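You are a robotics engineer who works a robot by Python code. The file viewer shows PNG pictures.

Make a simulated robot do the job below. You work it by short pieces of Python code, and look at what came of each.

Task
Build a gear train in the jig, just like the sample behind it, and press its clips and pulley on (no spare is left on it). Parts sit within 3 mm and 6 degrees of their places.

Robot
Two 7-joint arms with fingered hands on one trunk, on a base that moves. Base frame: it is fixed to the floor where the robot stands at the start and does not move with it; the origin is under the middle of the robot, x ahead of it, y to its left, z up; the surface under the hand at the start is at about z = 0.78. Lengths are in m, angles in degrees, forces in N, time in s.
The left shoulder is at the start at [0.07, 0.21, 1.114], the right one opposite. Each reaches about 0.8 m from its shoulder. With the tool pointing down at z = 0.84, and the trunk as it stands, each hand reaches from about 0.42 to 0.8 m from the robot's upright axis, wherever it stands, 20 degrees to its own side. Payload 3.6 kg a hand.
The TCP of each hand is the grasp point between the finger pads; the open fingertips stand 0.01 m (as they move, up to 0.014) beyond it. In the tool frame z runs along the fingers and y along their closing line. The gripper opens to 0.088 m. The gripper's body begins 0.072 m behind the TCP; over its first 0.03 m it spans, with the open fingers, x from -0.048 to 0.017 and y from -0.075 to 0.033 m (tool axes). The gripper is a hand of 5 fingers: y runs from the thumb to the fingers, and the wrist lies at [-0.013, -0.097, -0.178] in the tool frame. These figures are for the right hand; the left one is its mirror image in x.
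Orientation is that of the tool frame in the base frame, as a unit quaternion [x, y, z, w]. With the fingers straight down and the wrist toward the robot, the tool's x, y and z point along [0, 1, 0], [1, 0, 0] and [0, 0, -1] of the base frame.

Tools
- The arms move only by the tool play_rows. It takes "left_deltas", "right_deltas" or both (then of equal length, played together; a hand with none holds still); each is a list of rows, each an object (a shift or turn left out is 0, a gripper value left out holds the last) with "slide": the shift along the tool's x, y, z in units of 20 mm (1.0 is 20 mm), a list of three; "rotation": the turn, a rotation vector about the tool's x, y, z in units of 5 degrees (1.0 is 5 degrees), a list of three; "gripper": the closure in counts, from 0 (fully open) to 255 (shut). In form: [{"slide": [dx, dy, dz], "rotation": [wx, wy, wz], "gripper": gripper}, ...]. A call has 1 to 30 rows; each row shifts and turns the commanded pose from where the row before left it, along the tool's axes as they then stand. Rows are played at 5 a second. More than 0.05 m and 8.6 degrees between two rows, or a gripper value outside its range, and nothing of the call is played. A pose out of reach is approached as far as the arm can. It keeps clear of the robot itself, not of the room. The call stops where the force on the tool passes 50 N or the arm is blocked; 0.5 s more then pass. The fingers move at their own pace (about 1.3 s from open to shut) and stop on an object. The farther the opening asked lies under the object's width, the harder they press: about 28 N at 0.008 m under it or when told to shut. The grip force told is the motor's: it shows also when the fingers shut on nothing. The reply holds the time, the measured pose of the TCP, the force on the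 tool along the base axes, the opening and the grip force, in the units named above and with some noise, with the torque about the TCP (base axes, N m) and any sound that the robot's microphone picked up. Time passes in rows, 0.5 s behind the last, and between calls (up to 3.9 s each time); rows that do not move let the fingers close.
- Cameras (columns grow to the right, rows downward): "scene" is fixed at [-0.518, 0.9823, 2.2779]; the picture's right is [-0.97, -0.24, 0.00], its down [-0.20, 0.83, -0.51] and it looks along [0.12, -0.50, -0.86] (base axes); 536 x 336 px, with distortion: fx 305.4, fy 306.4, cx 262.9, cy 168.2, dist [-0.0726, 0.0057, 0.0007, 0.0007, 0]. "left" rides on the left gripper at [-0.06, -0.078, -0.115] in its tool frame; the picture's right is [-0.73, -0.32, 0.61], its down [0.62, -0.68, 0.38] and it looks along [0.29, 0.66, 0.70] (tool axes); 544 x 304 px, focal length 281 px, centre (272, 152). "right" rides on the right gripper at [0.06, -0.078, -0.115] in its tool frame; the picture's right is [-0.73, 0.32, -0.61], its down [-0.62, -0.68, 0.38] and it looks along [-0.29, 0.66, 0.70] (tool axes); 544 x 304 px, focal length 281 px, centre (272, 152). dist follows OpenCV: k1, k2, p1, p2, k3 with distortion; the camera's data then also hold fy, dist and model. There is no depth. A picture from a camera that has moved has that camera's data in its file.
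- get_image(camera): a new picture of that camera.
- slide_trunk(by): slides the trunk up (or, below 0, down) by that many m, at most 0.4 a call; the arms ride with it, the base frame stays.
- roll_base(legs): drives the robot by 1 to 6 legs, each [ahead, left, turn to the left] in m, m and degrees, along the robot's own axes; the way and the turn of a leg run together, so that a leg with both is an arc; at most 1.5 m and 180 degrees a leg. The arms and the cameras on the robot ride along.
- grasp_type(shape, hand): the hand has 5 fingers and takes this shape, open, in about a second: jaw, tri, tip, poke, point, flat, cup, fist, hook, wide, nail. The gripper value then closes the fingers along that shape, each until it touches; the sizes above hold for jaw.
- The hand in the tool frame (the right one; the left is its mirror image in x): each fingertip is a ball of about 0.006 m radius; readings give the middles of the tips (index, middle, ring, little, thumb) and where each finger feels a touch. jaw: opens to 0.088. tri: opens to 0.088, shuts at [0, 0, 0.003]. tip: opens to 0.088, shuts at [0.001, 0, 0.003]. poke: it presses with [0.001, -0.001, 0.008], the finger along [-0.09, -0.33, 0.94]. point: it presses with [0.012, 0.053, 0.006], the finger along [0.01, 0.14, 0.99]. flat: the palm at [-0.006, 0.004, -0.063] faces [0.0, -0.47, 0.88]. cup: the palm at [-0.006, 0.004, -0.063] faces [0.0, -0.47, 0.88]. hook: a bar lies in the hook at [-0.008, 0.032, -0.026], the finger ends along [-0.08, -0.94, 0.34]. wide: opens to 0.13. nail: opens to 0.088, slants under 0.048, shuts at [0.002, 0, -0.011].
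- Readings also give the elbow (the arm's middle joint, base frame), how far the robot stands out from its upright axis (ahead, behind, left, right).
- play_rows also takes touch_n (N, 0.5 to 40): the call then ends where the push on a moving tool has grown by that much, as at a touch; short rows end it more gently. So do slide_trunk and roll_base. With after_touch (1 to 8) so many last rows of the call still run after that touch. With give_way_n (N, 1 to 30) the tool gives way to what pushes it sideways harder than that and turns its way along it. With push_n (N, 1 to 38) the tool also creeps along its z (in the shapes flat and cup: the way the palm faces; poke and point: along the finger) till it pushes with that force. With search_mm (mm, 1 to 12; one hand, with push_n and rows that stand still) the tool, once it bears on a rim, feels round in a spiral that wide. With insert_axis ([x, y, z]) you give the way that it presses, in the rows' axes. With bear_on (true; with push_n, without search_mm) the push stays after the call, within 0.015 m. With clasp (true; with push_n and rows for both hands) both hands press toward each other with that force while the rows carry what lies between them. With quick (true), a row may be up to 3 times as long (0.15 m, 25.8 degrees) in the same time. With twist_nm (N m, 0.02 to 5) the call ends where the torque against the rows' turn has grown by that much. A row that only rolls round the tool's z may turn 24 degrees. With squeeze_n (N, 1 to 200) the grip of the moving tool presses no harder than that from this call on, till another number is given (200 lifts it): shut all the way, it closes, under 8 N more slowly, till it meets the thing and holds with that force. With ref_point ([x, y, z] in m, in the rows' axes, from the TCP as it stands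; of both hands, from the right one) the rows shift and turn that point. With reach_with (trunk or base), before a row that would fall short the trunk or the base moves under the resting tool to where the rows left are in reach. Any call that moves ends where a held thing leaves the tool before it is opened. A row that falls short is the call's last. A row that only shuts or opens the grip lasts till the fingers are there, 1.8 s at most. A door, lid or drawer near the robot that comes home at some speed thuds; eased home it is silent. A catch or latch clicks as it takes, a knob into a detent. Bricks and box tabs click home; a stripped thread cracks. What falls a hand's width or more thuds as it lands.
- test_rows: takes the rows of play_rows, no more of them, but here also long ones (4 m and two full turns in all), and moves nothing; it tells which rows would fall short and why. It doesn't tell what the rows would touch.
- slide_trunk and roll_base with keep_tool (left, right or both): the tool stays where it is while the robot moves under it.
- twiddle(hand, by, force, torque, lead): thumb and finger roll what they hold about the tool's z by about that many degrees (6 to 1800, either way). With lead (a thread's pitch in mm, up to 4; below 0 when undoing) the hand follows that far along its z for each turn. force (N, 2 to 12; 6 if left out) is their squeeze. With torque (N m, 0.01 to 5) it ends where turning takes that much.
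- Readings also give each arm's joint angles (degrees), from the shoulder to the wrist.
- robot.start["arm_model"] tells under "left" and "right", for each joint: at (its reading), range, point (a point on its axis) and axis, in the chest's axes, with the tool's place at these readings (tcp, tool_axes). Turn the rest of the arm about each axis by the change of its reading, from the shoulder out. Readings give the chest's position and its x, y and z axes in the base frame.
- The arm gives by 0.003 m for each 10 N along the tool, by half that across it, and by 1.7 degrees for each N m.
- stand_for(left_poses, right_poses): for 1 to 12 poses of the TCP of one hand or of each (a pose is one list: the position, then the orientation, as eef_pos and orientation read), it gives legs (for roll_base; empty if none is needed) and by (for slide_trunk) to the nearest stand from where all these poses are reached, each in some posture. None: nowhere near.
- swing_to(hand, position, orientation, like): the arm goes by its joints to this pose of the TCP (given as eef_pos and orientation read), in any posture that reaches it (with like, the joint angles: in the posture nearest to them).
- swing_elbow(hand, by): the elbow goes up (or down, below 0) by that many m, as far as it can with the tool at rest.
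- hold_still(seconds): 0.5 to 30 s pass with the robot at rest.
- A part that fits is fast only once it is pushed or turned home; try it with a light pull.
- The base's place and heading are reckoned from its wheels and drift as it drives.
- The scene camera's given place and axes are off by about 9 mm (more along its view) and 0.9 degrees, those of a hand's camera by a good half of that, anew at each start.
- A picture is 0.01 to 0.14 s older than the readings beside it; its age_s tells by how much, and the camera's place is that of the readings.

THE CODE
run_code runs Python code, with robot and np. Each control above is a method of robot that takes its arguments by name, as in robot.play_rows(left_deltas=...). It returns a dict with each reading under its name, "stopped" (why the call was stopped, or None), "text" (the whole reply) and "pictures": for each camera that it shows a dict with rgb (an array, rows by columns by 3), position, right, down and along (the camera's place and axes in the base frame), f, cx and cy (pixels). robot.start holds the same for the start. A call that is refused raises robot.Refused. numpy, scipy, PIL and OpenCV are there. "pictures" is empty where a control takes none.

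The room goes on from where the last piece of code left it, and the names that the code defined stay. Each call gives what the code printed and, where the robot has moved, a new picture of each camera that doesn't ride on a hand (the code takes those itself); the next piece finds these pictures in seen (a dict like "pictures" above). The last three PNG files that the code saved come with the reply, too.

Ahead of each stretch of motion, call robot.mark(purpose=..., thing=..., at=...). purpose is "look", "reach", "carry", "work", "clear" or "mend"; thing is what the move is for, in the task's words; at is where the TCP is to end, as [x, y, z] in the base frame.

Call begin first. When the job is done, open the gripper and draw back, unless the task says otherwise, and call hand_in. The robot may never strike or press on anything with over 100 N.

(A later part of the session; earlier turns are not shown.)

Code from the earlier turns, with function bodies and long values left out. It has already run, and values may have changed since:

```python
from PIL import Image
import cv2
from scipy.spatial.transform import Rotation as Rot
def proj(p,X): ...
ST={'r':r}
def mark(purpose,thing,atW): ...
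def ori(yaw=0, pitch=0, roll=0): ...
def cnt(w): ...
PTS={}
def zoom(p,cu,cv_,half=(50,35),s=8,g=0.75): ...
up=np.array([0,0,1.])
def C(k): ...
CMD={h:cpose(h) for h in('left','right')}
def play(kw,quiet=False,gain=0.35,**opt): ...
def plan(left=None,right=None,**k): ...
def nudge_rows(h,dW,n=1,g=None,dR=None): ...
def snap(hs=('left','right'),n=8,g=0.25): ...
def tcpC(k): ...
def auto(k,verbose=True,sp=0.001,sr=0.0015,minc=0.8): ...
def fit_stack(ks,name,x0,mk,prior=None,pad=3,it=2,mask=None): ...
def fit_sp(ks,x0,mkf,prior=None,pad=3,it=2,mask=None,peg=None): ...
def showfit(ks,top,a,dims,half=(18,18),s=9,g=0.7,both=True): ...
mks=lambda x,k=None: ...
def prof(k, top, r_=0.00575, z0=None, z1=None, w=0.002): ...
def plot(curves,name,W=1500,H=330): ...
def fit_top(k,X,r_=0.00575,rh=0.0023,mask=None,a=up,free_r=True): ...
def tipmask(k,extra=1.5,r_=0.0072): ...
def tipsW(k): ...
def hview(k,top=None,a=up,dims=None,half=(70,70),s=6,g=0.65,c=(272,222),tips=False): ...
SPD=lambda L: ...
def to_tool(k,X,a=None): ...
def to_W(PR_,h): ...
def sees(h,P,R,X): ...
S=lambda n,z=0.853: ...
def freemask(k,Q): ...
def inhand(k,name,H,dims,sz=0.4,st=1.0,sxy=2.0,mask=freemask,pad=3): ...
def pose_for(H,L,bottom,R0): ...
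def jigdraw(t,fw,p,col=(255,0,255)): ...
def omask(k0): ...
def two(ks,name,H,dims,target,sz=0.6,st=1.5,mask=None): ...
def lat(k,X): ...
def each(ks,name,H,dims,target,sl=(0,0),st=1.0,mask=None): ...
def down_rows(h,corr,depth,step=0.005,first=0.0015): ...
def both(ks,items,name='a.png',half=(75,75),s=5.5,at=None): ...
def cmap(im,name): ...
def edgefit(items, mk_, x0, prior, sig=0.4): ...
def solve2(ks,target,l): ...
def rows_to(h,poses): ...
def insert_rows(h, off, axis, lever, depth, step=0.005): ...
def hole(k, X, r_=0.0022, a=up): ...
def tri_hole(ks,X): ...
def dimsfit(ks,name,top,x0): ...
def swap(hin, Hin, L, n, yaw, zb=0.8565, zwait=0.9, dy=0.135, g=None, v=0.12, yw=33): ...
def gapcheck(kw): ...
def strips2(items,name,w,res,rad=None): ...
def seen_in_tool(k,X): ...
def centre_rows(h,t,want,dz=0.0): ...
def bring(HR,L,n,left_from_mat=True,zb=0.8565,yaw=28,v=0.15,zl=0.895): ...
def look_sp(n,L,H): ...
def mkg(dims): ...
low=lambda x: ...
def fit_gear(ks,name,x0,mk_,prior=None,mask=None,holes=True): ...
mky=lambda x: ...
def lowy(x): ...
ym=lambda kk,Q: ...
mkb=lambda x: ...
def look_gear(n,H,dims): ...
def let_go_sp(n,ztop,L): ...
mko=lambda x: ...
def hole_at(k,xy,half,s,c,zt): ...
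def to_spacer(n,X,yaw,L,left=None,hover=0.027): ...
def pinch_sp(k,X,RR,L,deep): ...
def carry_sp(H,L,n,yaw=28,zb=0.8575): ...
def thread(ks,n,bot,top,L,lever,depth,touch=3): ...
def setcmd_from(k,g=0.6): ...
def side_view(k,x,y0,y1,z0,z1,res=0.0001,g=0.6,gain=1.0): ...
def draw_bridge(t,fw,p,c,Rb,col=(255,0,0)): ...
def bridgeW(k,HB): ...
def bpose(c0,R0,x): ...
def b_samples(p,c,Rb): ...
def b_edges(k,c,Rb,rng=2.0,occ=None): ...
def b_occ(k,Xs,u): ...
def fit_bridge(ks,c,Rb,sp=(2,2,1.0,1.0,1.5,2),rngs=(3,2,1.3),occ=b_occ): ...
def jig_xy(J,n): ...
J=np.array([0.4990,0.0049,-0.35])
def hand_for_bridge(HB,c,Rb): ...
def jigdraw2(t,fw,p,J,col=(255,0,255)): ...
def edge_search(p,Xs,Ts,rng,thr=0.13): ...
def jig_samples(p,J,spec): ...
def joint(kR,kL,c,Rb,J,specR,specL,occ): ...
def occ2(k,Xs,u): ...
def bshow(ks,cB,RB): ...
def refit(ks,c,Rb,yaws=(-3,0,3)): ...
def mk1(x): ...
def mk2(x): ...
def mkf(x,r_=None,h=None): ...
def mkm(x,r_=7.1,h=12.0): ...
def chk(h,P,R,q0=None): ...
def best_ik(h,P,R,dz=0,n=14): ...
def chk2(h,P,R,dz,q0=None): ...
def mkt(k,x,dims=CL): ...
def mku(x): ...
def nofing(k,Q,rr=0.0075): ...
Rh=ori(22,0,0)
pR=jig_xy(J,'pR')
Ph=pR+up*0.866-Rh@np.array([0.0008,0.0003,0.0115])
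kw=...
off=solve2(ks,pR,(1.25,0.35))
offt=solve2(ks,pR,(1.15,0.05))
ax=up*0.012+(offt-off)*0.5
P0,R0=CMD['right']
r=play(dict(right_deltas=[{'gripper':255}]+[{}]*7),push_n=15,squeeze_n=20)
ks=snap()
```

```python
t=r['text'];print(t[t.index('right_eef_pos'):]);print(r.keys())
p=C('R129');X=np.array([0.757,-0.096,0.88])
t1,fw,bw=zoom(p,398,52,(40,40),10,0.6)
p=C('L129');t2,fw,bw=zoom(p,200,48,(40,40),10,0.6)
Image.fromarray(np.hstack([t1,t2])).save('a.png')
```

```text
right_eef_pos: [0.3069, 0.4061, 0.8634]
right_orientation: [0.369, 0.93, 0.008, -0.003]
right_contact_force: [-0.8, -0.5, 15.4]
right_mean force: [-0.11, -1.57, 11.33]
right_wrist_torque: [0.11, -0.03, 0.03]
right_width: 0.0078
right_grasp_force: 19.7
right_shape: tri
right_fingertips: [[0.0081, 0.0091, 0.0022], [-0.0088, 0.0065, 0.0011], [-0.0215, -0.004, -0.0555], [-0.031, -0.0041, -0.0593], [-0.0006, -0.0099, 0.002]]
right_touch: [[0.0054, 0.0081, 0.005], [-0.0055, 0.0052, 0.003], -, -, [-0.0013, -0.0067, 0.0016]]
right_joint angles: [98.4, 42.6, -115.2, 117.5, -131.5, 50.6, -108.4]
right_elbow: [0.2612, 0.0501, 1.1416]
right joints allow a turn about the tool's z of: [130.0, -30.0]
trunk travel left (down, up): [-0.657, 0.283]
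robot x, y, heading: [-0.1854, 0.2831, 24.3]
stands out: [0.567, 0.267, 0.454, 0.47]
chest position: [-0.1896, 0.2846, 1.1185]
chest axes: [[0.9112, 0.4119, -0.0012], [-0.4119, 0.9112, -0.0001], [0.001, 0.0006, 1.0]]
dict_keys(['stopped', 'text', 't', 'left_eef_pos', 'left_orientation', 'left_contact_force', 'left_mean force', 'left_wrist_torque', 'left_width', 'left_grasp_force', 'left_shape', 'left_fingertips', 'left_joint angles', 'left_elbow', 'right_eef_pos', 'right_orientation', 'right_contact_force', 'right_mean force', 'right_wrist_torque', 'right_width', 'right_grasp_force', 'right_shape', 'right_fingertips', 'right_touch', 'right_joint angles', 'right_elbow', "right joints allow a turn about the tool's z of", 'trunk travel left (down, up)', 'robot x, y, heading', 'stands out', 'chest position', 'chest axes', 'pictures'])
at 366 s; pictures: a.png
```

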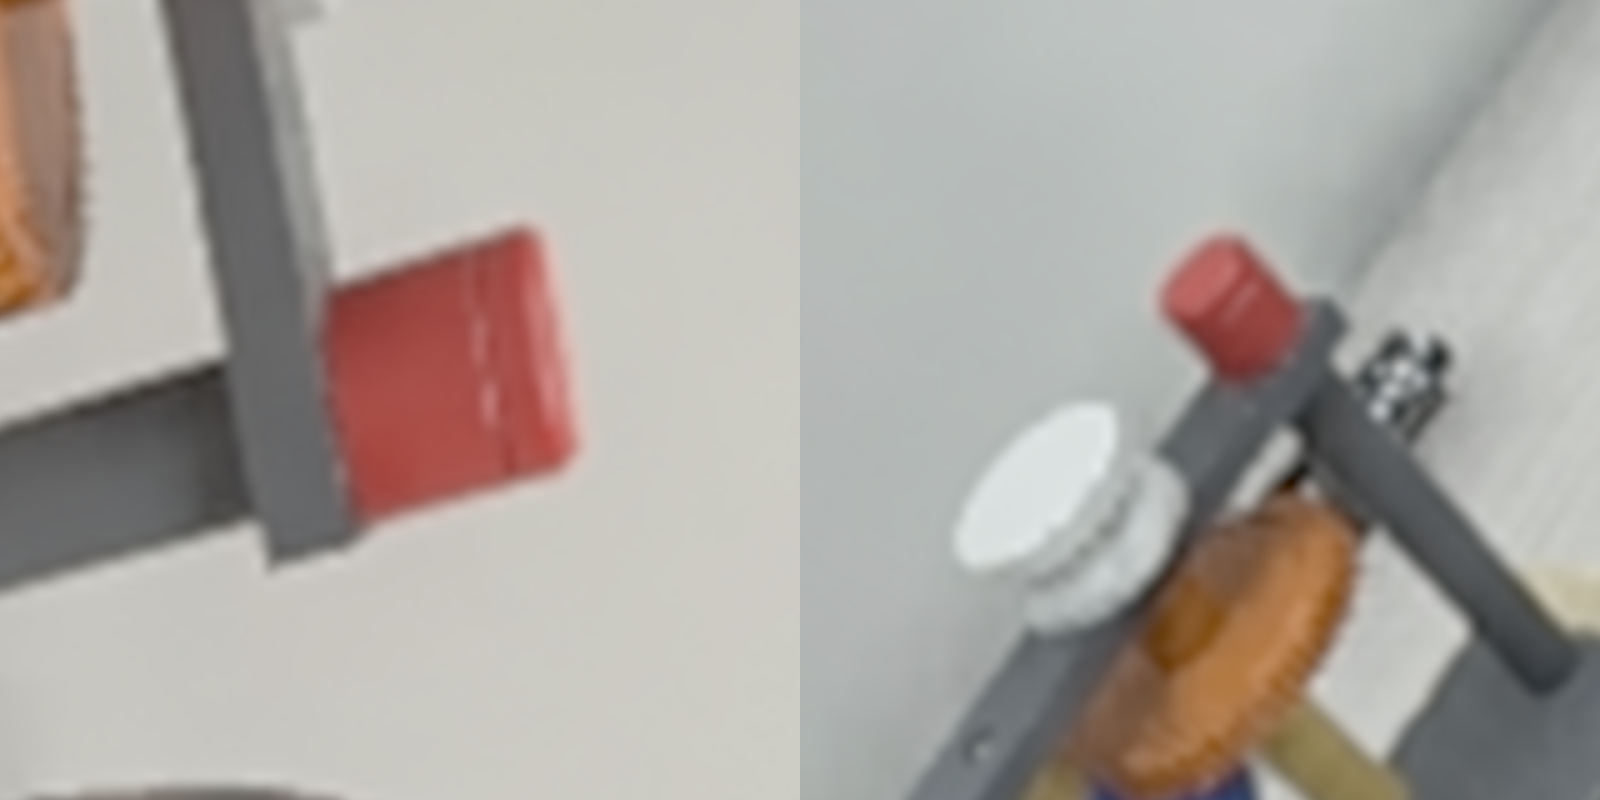

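```python
def shift(k0,k1,X,half=7):
    p0,p1=C(k0),C(k1);u=proj(p0,X);g=lambda p:cv2.resize(np.asarray(p['rgb'],np.float32),None,fx=8,fy=8,interpolation=cv2.INTER_CUBIC)
    A,B=g(p0),g(p1);c=np.round((u+0.5)*8-0.5).astype(int);h=half*8;m=48
    T=A[c[1]-h:c[1]+h,c[0]-h:c[0]+h];I=B[c[1]-h-m:c[1]+h+m,c[0]-h-m:c[0]+h+m];s=cv2.matchTemplate(I,T,cv2.TM_CCOEFF_NORMED);i,j=np.unravel_index(s.argmax(),s.shape)
    d=np.array([j-m,i-m])/8;e=proj(p0,X+up*0.001)-u;return 'up %.2f mm (side %.2f px, c %.2f)'%(d@e/(e@e),np.cross(np.r_[e,0]/np.linalg.norm(e),np.r_[d,0])[2],s.max())
s5=jig_xy(J,'s5')
def report(k0,k1): print('clip',shift(k0,k1,pR+up*0.867,8),'| hub',shift(k0,k1,s5+up*0.863),'| shaft4',shift(k0,k1,jig_xy(J,'s4')+up*0.854,5),'| jig',shift(k0,k1,PTS['jnr']))
report('L137','L138')
P0,R0=CMD['right'];mark('work','first clip',P0+up*0.004)
r=play(dict(right_deltas=nudge_rows('right',[0,0,0.003],3)+[{},{},{}]),squeeze_n=10);print(r['right_mean force'])
ks=snap()
for k in ks: auto(k,verbose=False)
report('L138',ks[0])
both(ks,[],'b.png',half=(60,60),s=7,at=pR+up*0.86)
```

```text
clip up -0.38 mm (side -0.82 px, c 0.89) | hub up 0.23 mm (side -0.72 px, c 0.94) | shaft4 up 0.31 mm (side -0.85 px, c 0.94) | jig up 0.11 mm (side -0.63 px, c 0.97)
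   right rest-cmd mm [-0.2 -0.3 -3.4]
right P [ 0.4984 -0.0928  0.8634] [22.1  0.7  0.5] F [-0.8 -2.3 10.1] w 0.009 gf 10.7 q [  98.   43. -115.  118. -131.   51. -109.]
   tips [[0.0074, 0.0099, 0.0031], [-0.0076, 0.0072, 0.003], [-0.0006, -0.0099, 0.002]] touch [[0.0066, 0.0077, 0.0049], [-0.0061, 0.0042, 0.0036], None, None, [-0.0001, -0.006, 0.0016]]
t 366.8 []
[0.02, -2.03, 9.91]
views ['L139', 'R139']
clip up -0.21 mm (side -0.29 px, c 0.96) | hub up -0.56 mm (side -0.14 px, c 0.94) | shaft4 up -0.25 mm (side -0.21 px, c 0.95) | jig up -0.35 mm (side 0.27 px, c 0.97)
at 367 s; pictures: scene, b.png
```

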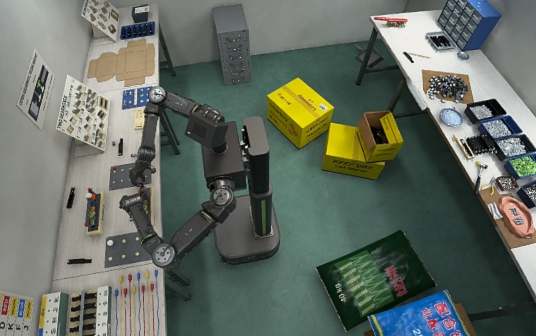

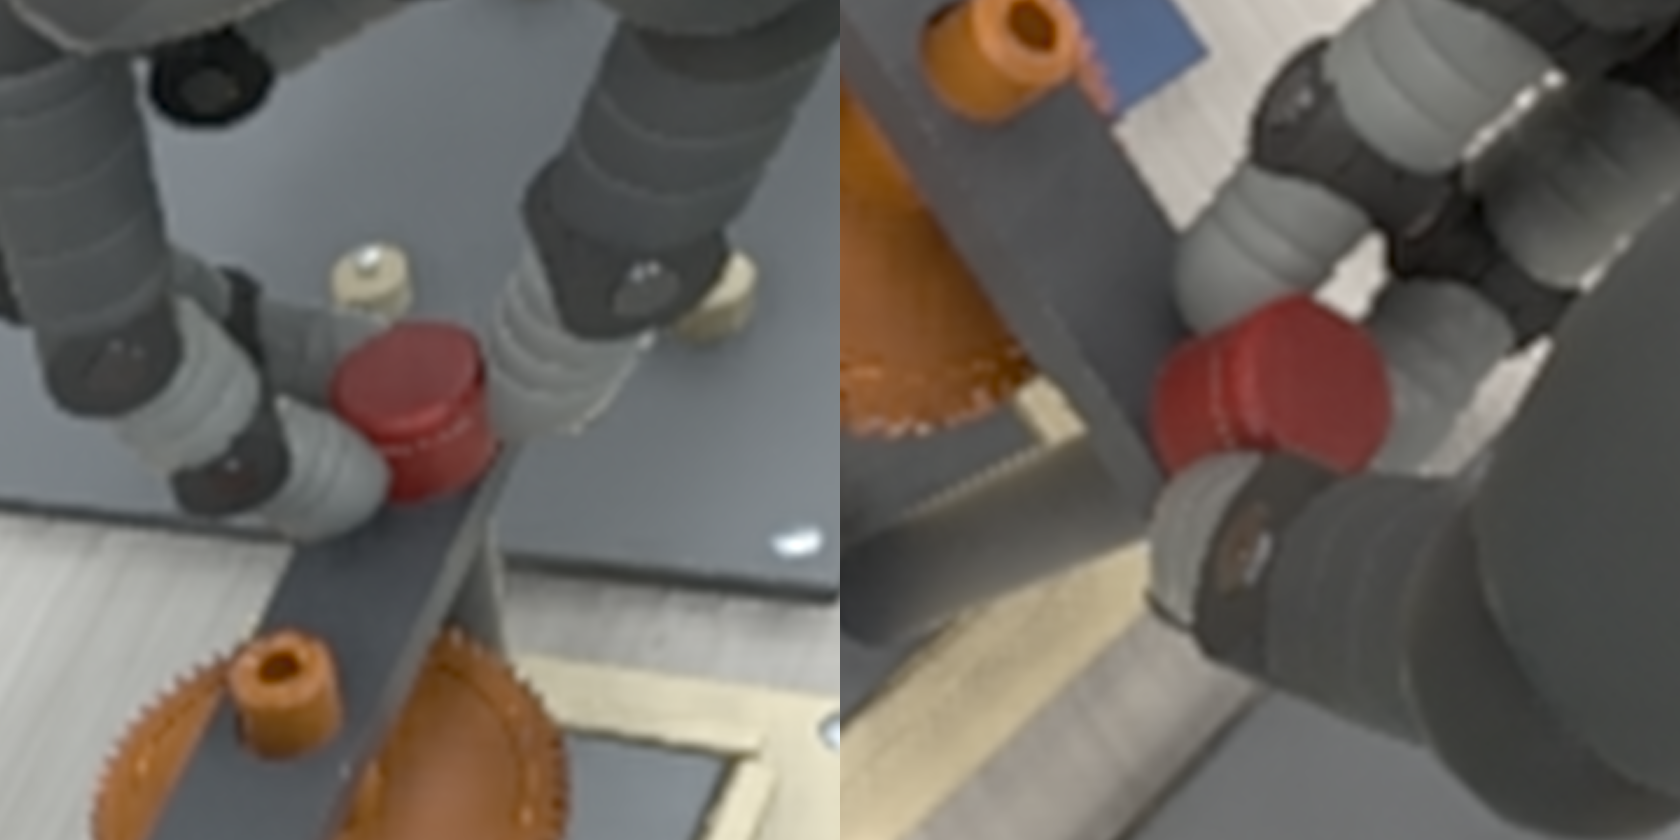

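```python
mark('work','first clip',pR+up*0.866)
r=play(dict(right_deltas=nudge_rows('right',[0,0,0.0065],4)+[{},{},{}]),gain=1.0);print(r['right_mean force'])
ks=snap()
for k in ks: auto(k,verbose=False)
report('L139',ks[0])
both(ks,[],'b.png',half=(60,60),s=7,at=pR+up*0.86)
```

```text
right rest-cmd mm [-0.8 -0.3 -7.1]
right P [ 0.4976 -0.0929  0.865 ] [22.   0.8  0.2] F [-0.1 -0.2  0.5] w 0.0082 gf 9.7 q [  99.   43. -115.  118. -130.   51. -109.]
   tips [[0.0074, 0.0099, 0.0031], [-0.008, 0.0079, 0.0034], [-0.0006, -0.0099, 0.002]] touch [[0.0064, 0.0076, 0.0028], [-0.0044, 0.0064, 0.0035], None, None, [0.0003, -0.0063, 0.0023]]
t 368.3 []
[0.21, -0.5, -0.14]
views ['L140', 'R140']
clip up 1.07 mm (side 0.55 px, c 0.86) | hub up -0.06 mm (side 0.64 px, c 0.94) | shaft4 up -0.44 mm (side 1.08 px, c 0.93) | jig up 0.28 mm (side 0.74 px, c 0.98)
at 368 s; pictures: scene, b.png
```

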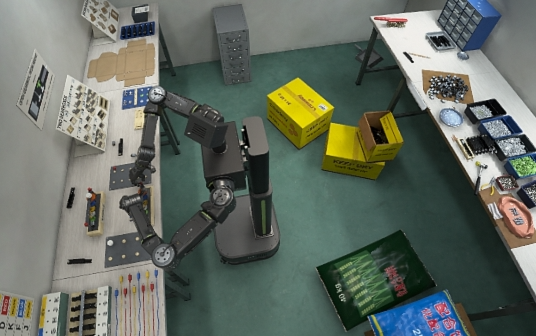

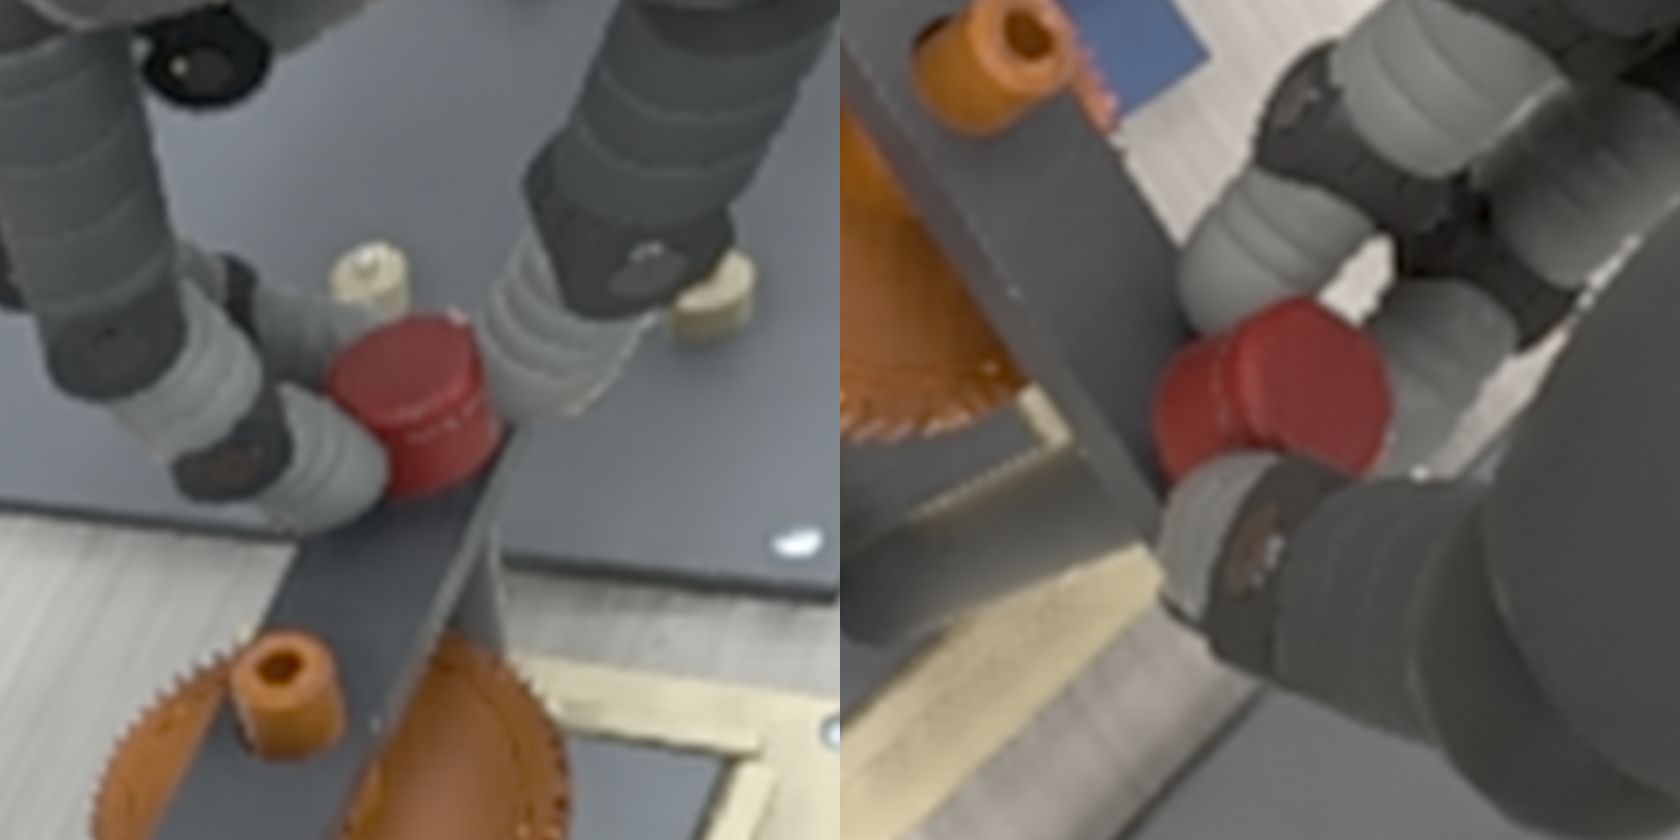

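```python
mark('work','first clip',pR+up*0.8675)
r=play(dict(right_deltas=nudge_rows('right',[0,0,0.0025],2)+[{},{},{}]),gain=0.7);print(r['right_mean force'])
ks=snap()
for k in ks: auto(k,verbose=False)
report('L139',ks[0])
strips2([(ks[0],pR,0.840,0.880),(ks[1],pR,0.840,0.880)],'a.png',0.016,0.00005,[0.0028,0.0074])
both(ks,[],'b.png',half=(60,60),s=7,at=pR+up*0.86)
```

```text
right rest-cmd mm [0.8 0.5 1.8]
right P [ 0.4984 -0.0923  0.8693] [22.   0.8  0.3] F [-0.8 -0.6  0.6] w 0.009 gf 7.1 q [  99.   43. -115.  118. -130.   51. -109.]
   tips [[0.0074, 0.0099, 0.0031], [-0.008, 0.0079, 0.0034], [0.0, -0.0104, 0.0021]] touch [[0.0055, 0.0065, 0.0035], [-0.0041, 0.0058, 0.0031], None, None, [0.0001, -0.0051, 0.0016]]
t 369.5 []
[-0.29, -0.74, -0.27]
views ['L141', 'R141']
clip up 3.98 mm (side 0.26 px, c 0.83) | hub up -0.06 mm (side 0.64 px, c 0.95) | shaft4 up -0.18 mm (side 0.62 px, c 0.94) | jig up 0.27 mm (side 0.61 px, c 0.98)
middle columns [320, 961] mm/px 0.05
at 370 s; pictures: scene, a.png, b.png
```

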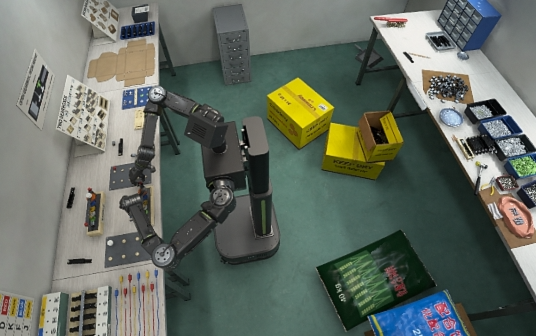

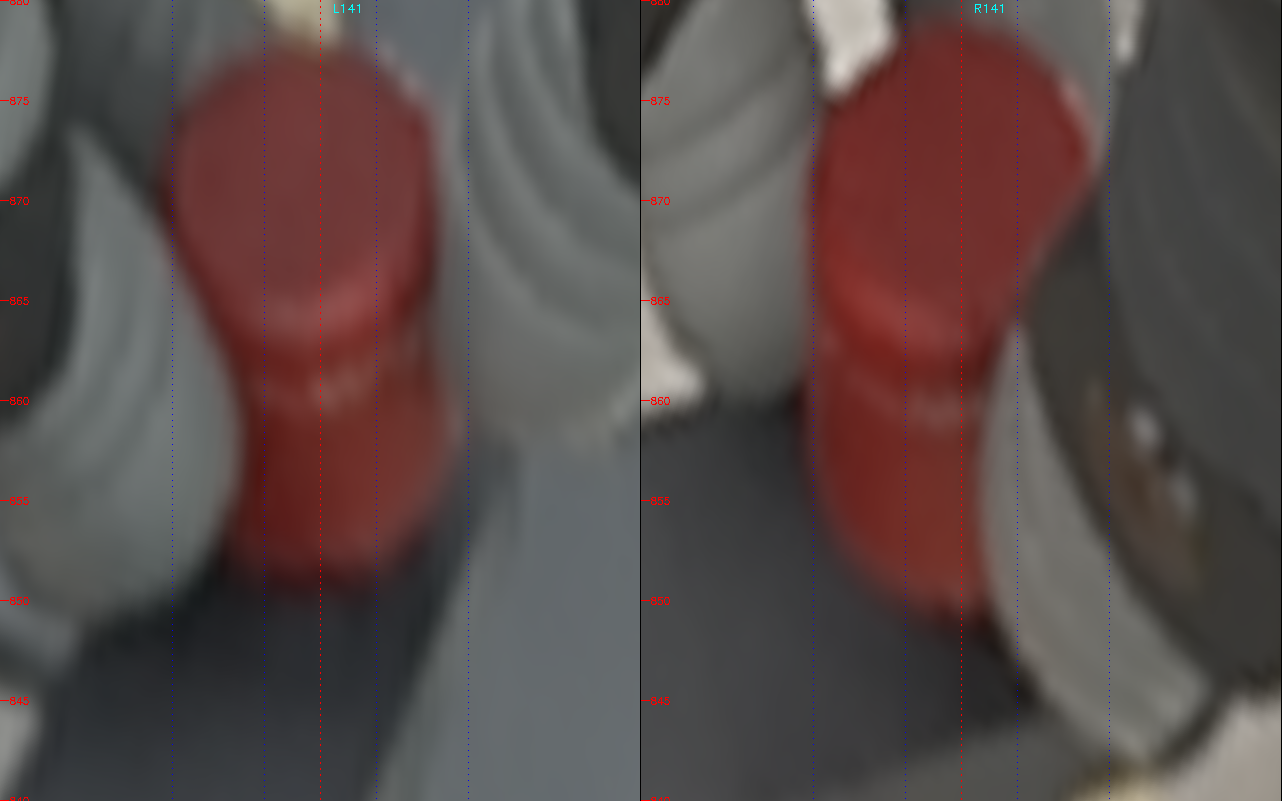

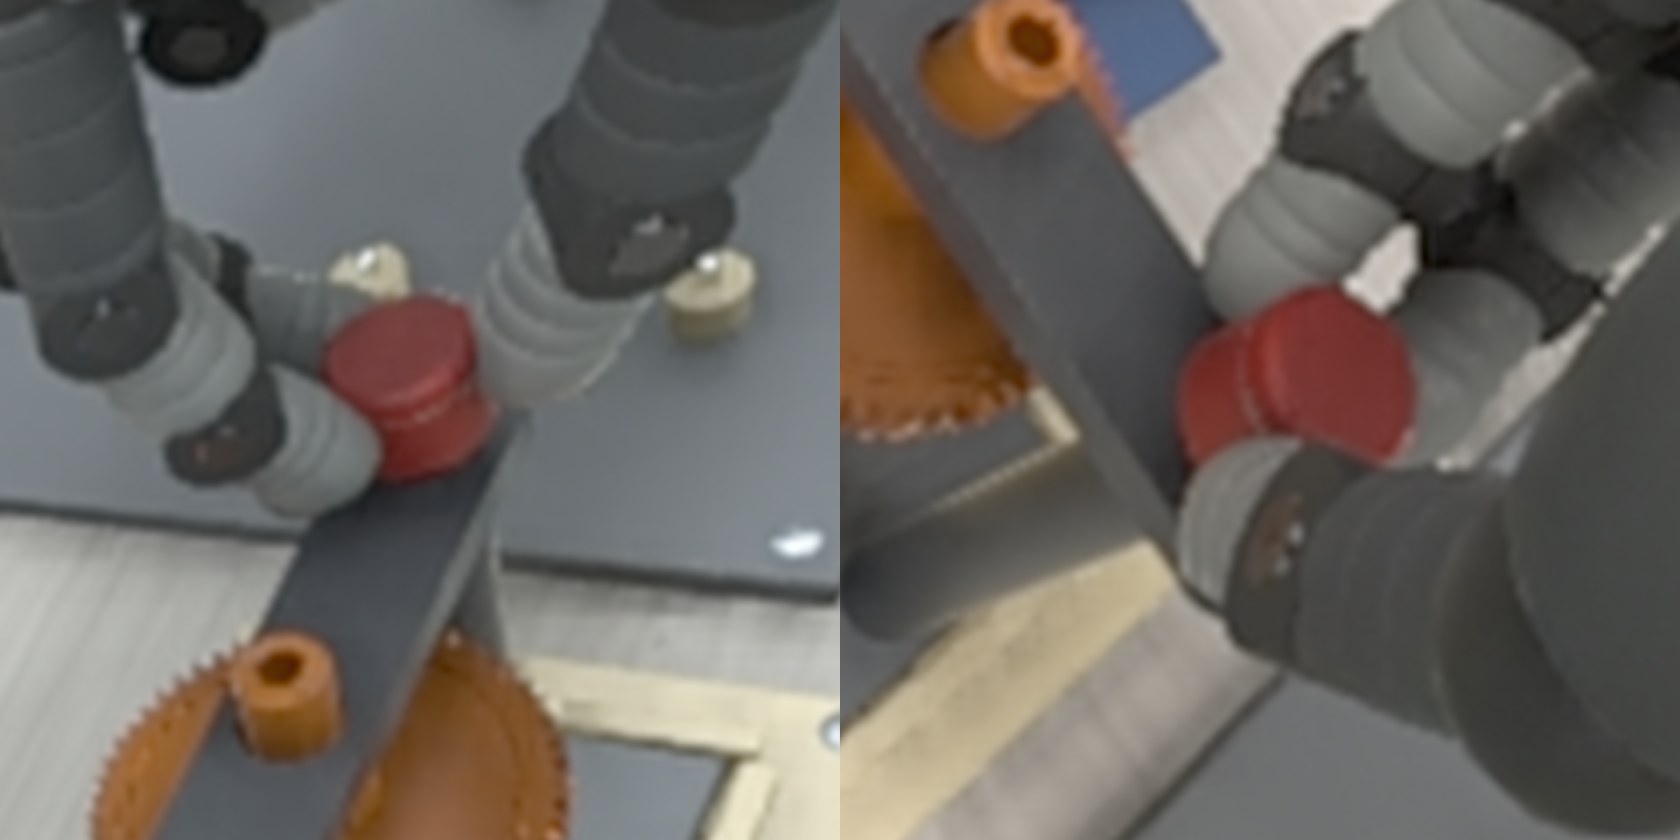

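```python
P0,R0=CMD['right'];tl=solve2(ks,pR,(-0.6,0.0));ax=up*0.012+tl;v=np.cross(ax/np.linalg.norm(ax),up);Q=Rot.from_rotvec(v*0.8).as_matrix()
b=P0-up*0.010;P1=b+Q@(P0-b);R1=Q@R0;print(np.degrees(v),P1-P0)
mark('work','first clip',P1-up*0.004)
play(dict(right_deltas=rows_to('right',[(P0+up*0.003,R0),(P1+up*0.006,R1)])),squeeze_n=5)
ks=snap()
for k in ks: auto(k,verbose=False)
strips2([(ks[0],pR,0.845,0.885),(ks[1],pR,0.845,0.885)],'a.png',0.016,0.00005,[0.0028,0.0074])
```

```text
[-0.9142 -3.6309  0.    ] [-0.0005  0.0001 -0.    ]
   right rest-cmd mm [ 0.7 -0.3  1.6]
right P [ 0.4984 -0.0927  0.8763] [22.  -0.9  2.8] F [0.9 0.  0.4] w 0.0084 gf 3.3 q [  99.   43. -114.  120. -134.   53. -107.]
   tips [[0.0071, 0.011, 0.0028], [-0.0072, 0.0089, 0.0043], [-0.0006, -0.0107, 0.0021]] touch [[0.0052, 0.0068, 0.0031], [-0.0041, 0.0059, 0.003], None, None, [0.0003, -0.0058, 0.0036]]
t 370.6 []
views ['L142', 'R142']
R142 no marks
middle columns [320, 961] mm/px 0.05
at 371 s; pictures: scene, a.png
```

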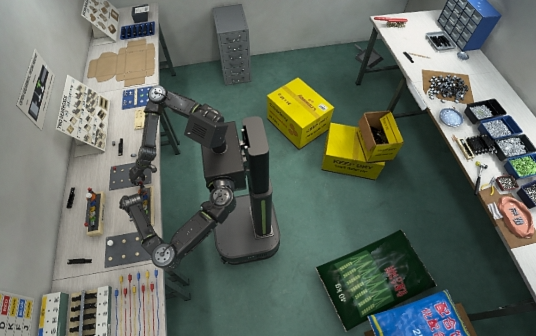

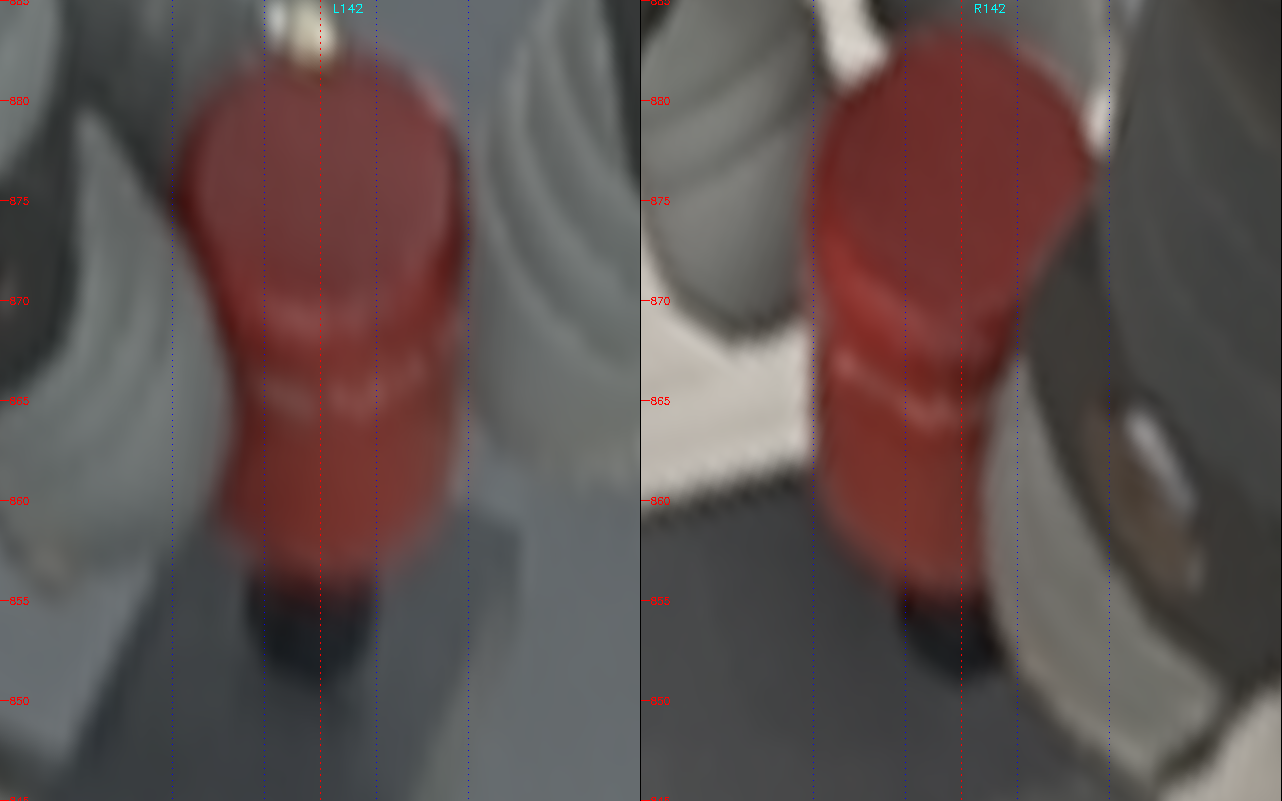

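```python
off=solve2(ks,pR,(0.35,-0.2));print(off*1000)
mark('work','first clip',CMD['right'][0]-off-up*0.0095)
play(dict(right_deltas=insert_rows('right',off,up,0.012,0.0095,0.002)),touch_n=2.5)
play(dict(right_deltas=[{'gripper':cnt(0.021)}]))
ks=snap()
for k in ks: auto(k,verbose=False)
strips2([(ks[0],pR,0.840,0.880),(ks[1],pR,0.840,0.880)],'a.png',0.016,0.00005,[0.0028,0.0074])
both(ks,[],'b.png',half=(60,60),s=7,at=pR+up*0.86)
```

```text
[-0.5595  0.3475  0.    ]
   right rest-cmd mm [0.  1.3 0.5]
right P [ 0.4985 -0.0915  0.8663] [22.  -0.8  2.7] F [ 0.4 -0.1  1. ] w 0.0081 gf 3.5 q [  98.   43. -115.  120. -136.   53. -106.]
   tips [[0.0071, 0.011, 0.0028], [-0.0062, 0.0099, 0.0031], [0.0001, -0.0113, 0.0024]] touch [[0.0047, 0.0062, 0.0024], [-0.0051, 0.005, 0.0031], None, None, [0.0013, -0.006, 0.0036]]
t 372.2 []
   right rest-cmd mm [-0.1  0.9 -0.1]
right P [ 0.4984 -0.0915  0.8659] [22.  -0.9  2.7] F [-0.5 -0.2  0.1] w 0.0195 gf 0.1 q [  98.   43. -115.  120. -136.   53. -106.]
t 373.7 []
views ['L143', 'R143']
R143 no marks
middle columns [320, 961] mm/px 0.05
at 374 s; pictures: scene, a.png, b.png
```

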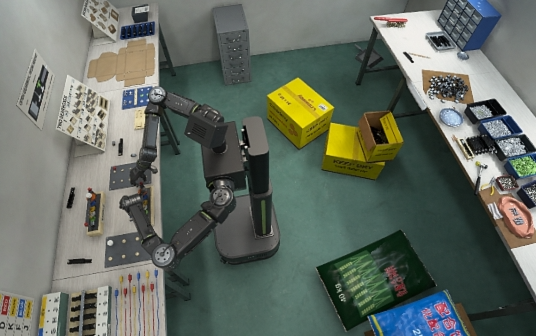

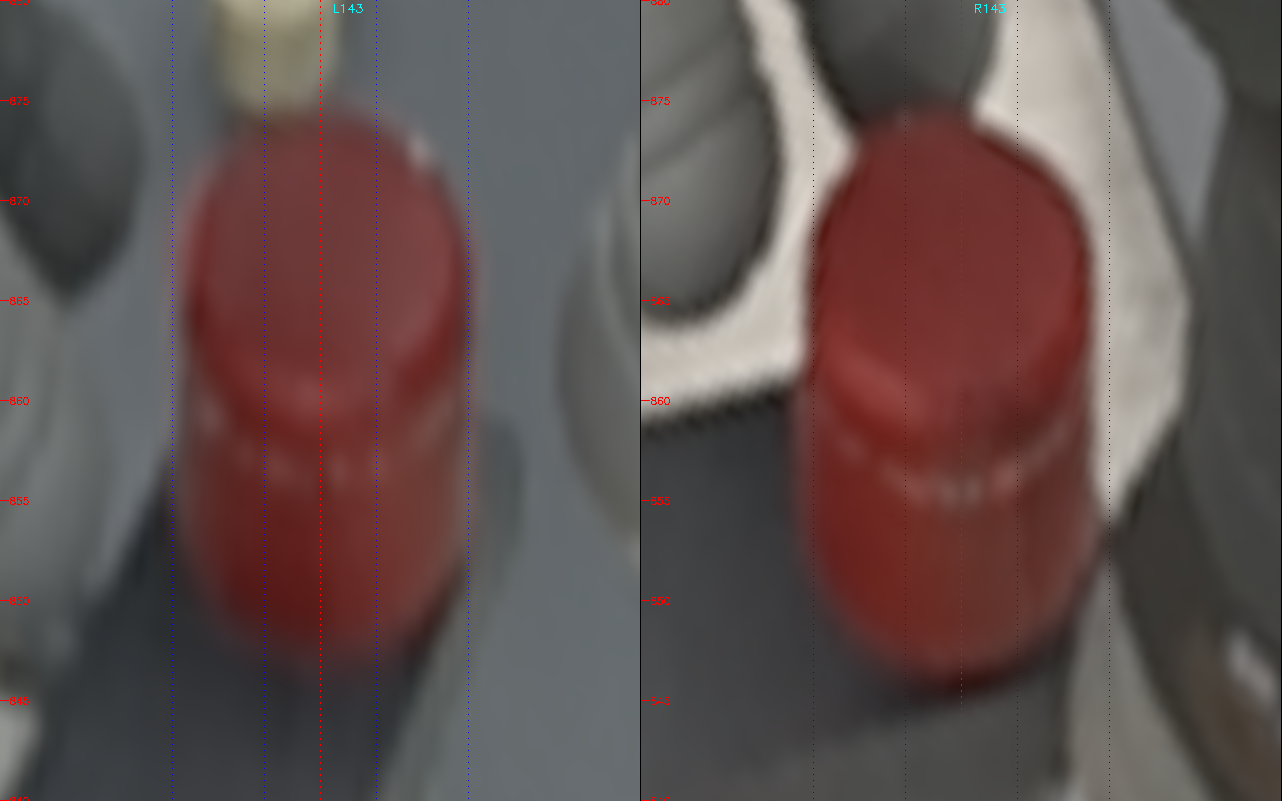

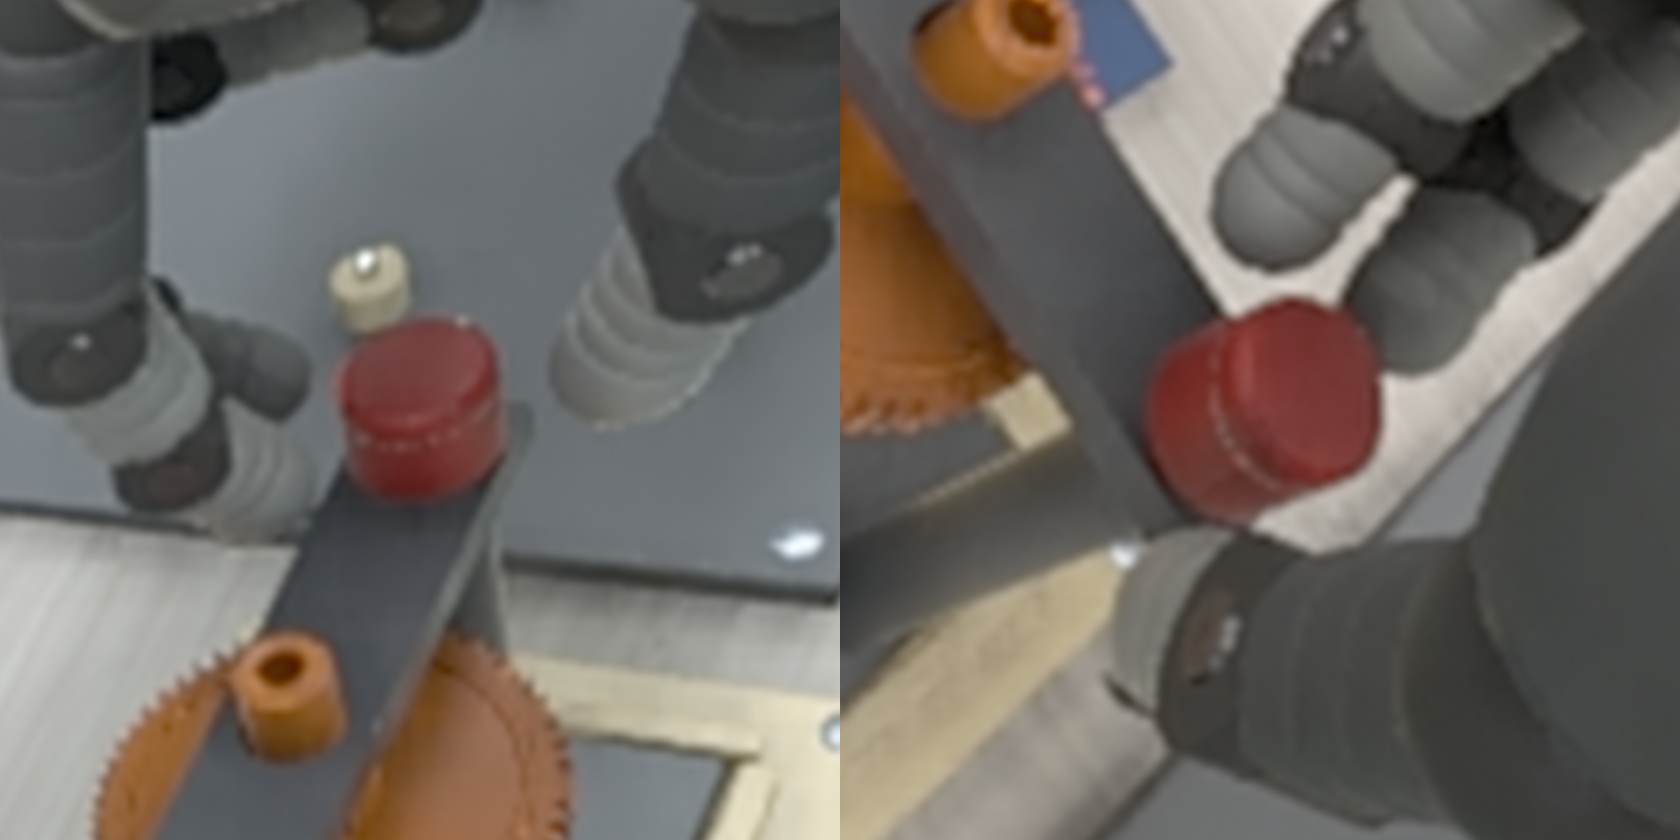

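```python
def mkc(x): return np.array(x[:3])/1000,up,[(0.0065,0,0.0008),(0.0073,0.0008,0.012)]
xx,s_=fit_stack(ks,'red',[498.2,-90.7,867],mkc,it=3);print(xx)
tp=mkc(xx)[0];P,R=tcpC(ks[1]);t_=R.T@(tp-P);print('top in tool',np.round(t_*1000,1))
P0,R0=CMD['right'];Rv=ori(22,0,0)
Pp=tp+(P0-P)-Rv@np.array([0,0.0008,0.0135]);print(P0,Pp)
mark('work','first clip',Pp-up*0.003)
rows=rows_to('right',[(P0+up*0.008,R0),(Pp+up*0.001,Rv),(Pp,Rv)])+[{'gripper':255}]
play(dict(right_deltas=rows),squeeze_n=10)
ks=snap()
for k in ks: auto(k,verbose=False)
both(ks,[],'b.png',half=(60,60),s=7,at=pR+up*0.868)
```

```text
[497.7506 -90.1409 868.4781]
top in tool [ 1.9  0.1 -2.6]
[ 0.4985 -0.0921  0.8659] [ 0.497  -0.0906  0.882 ]
   right rest-cmd mm [-0.7 -0.1  0.2]
right P [ 0.4963 -0.0907  0.8822] [22.1 -0.5  0.1] F [ 0.1  0.4 -0.3] w 0.0001 gf 10.1 q [ 101.   42. -114.  119. -128.   53. -110.]
t 376.2 []
views ['L144', 'R144']
at 377 s; pictures: scene, b.png
```

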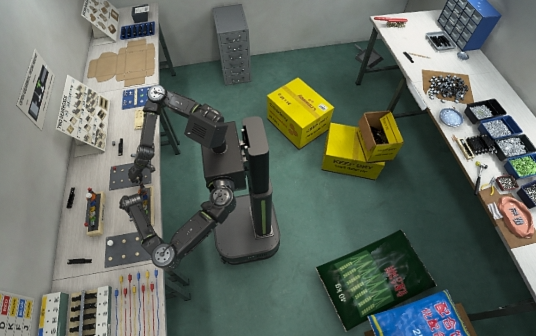

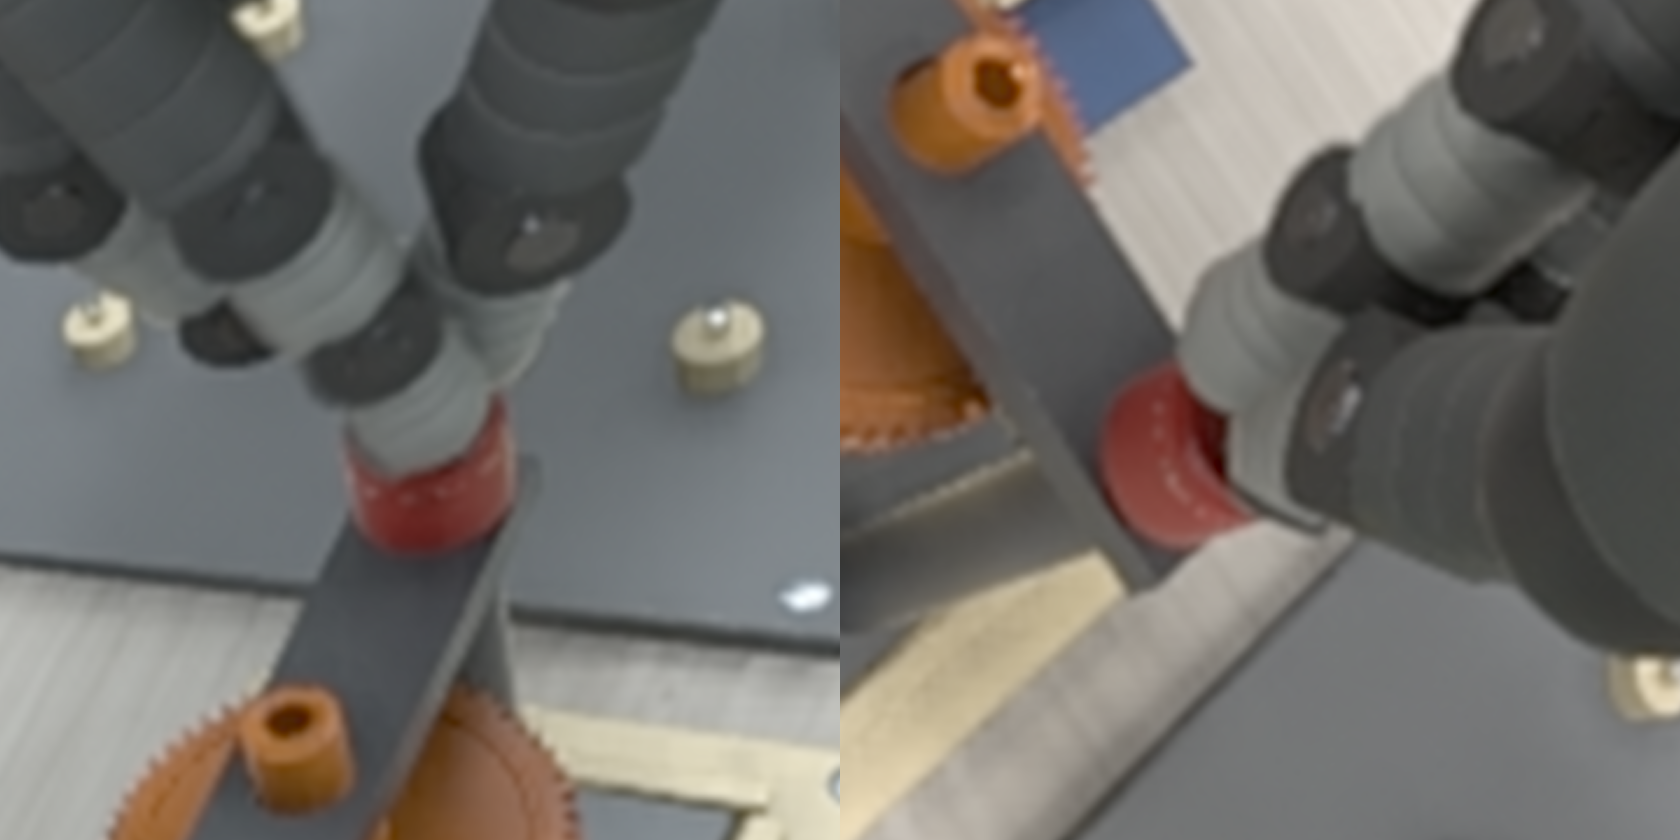

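```python
mark('work','first clip',pR+up*0.877)
r=play(dict(right_deltas=nudge_rows('right',[0.0008,0.0002,-0.002],1)+[{}]*9),push_n=30,squeeze_n=15)
print(r['right_mean force'],r['right_fingertips'],[l for l in r['text'].split('\n') if 'sound' in l.lower() or 'click' in l.lower()])
ks=snap()
for k in ks: auto(k,verbose=False)
strips2([(ks[0],pR,0.840,0.880),(ks[1],pR,0.840,0.880)],'a.png',0.016,0.00005,[0.0028,0.0074])
both(ks,[],'b.png',half=(60,60),s=7,at=pR+up*0.868)
```

```text
right P [ 0.4965 -0.0896  0.8758] [22.1 -0.4  0.3] F [-5.3 -4.3 31.3] w 0.0001 gf 14.8 q [ 100.   42. -114.  118. -129.   53. -110.]
   tips [[0.0068, -0.0018, 0.0039], [-0.0062, 0.0024, 0.003], [-0.0001, -0.0017, 0.002]] touch [None, None, None, None, [-0.0014, -0.0029, 0.0069]]
t 379.4 ['heard: snap']
[-3.1, -3.55, 26.27] [[0.0068, -0.0018, 0.0039], [-0.0062, 0.0024, 0.003], [-0.0206, -0.0052, -0.0517], [-0.0299, -0.0046, -0.0574], [-0.0001, -0.0017, 0.002]] []
views ['L145', 'R145']
middle columns [320, 961] mm/px 0.05
at 379 s; pictures: scene, a.png, b.png
```

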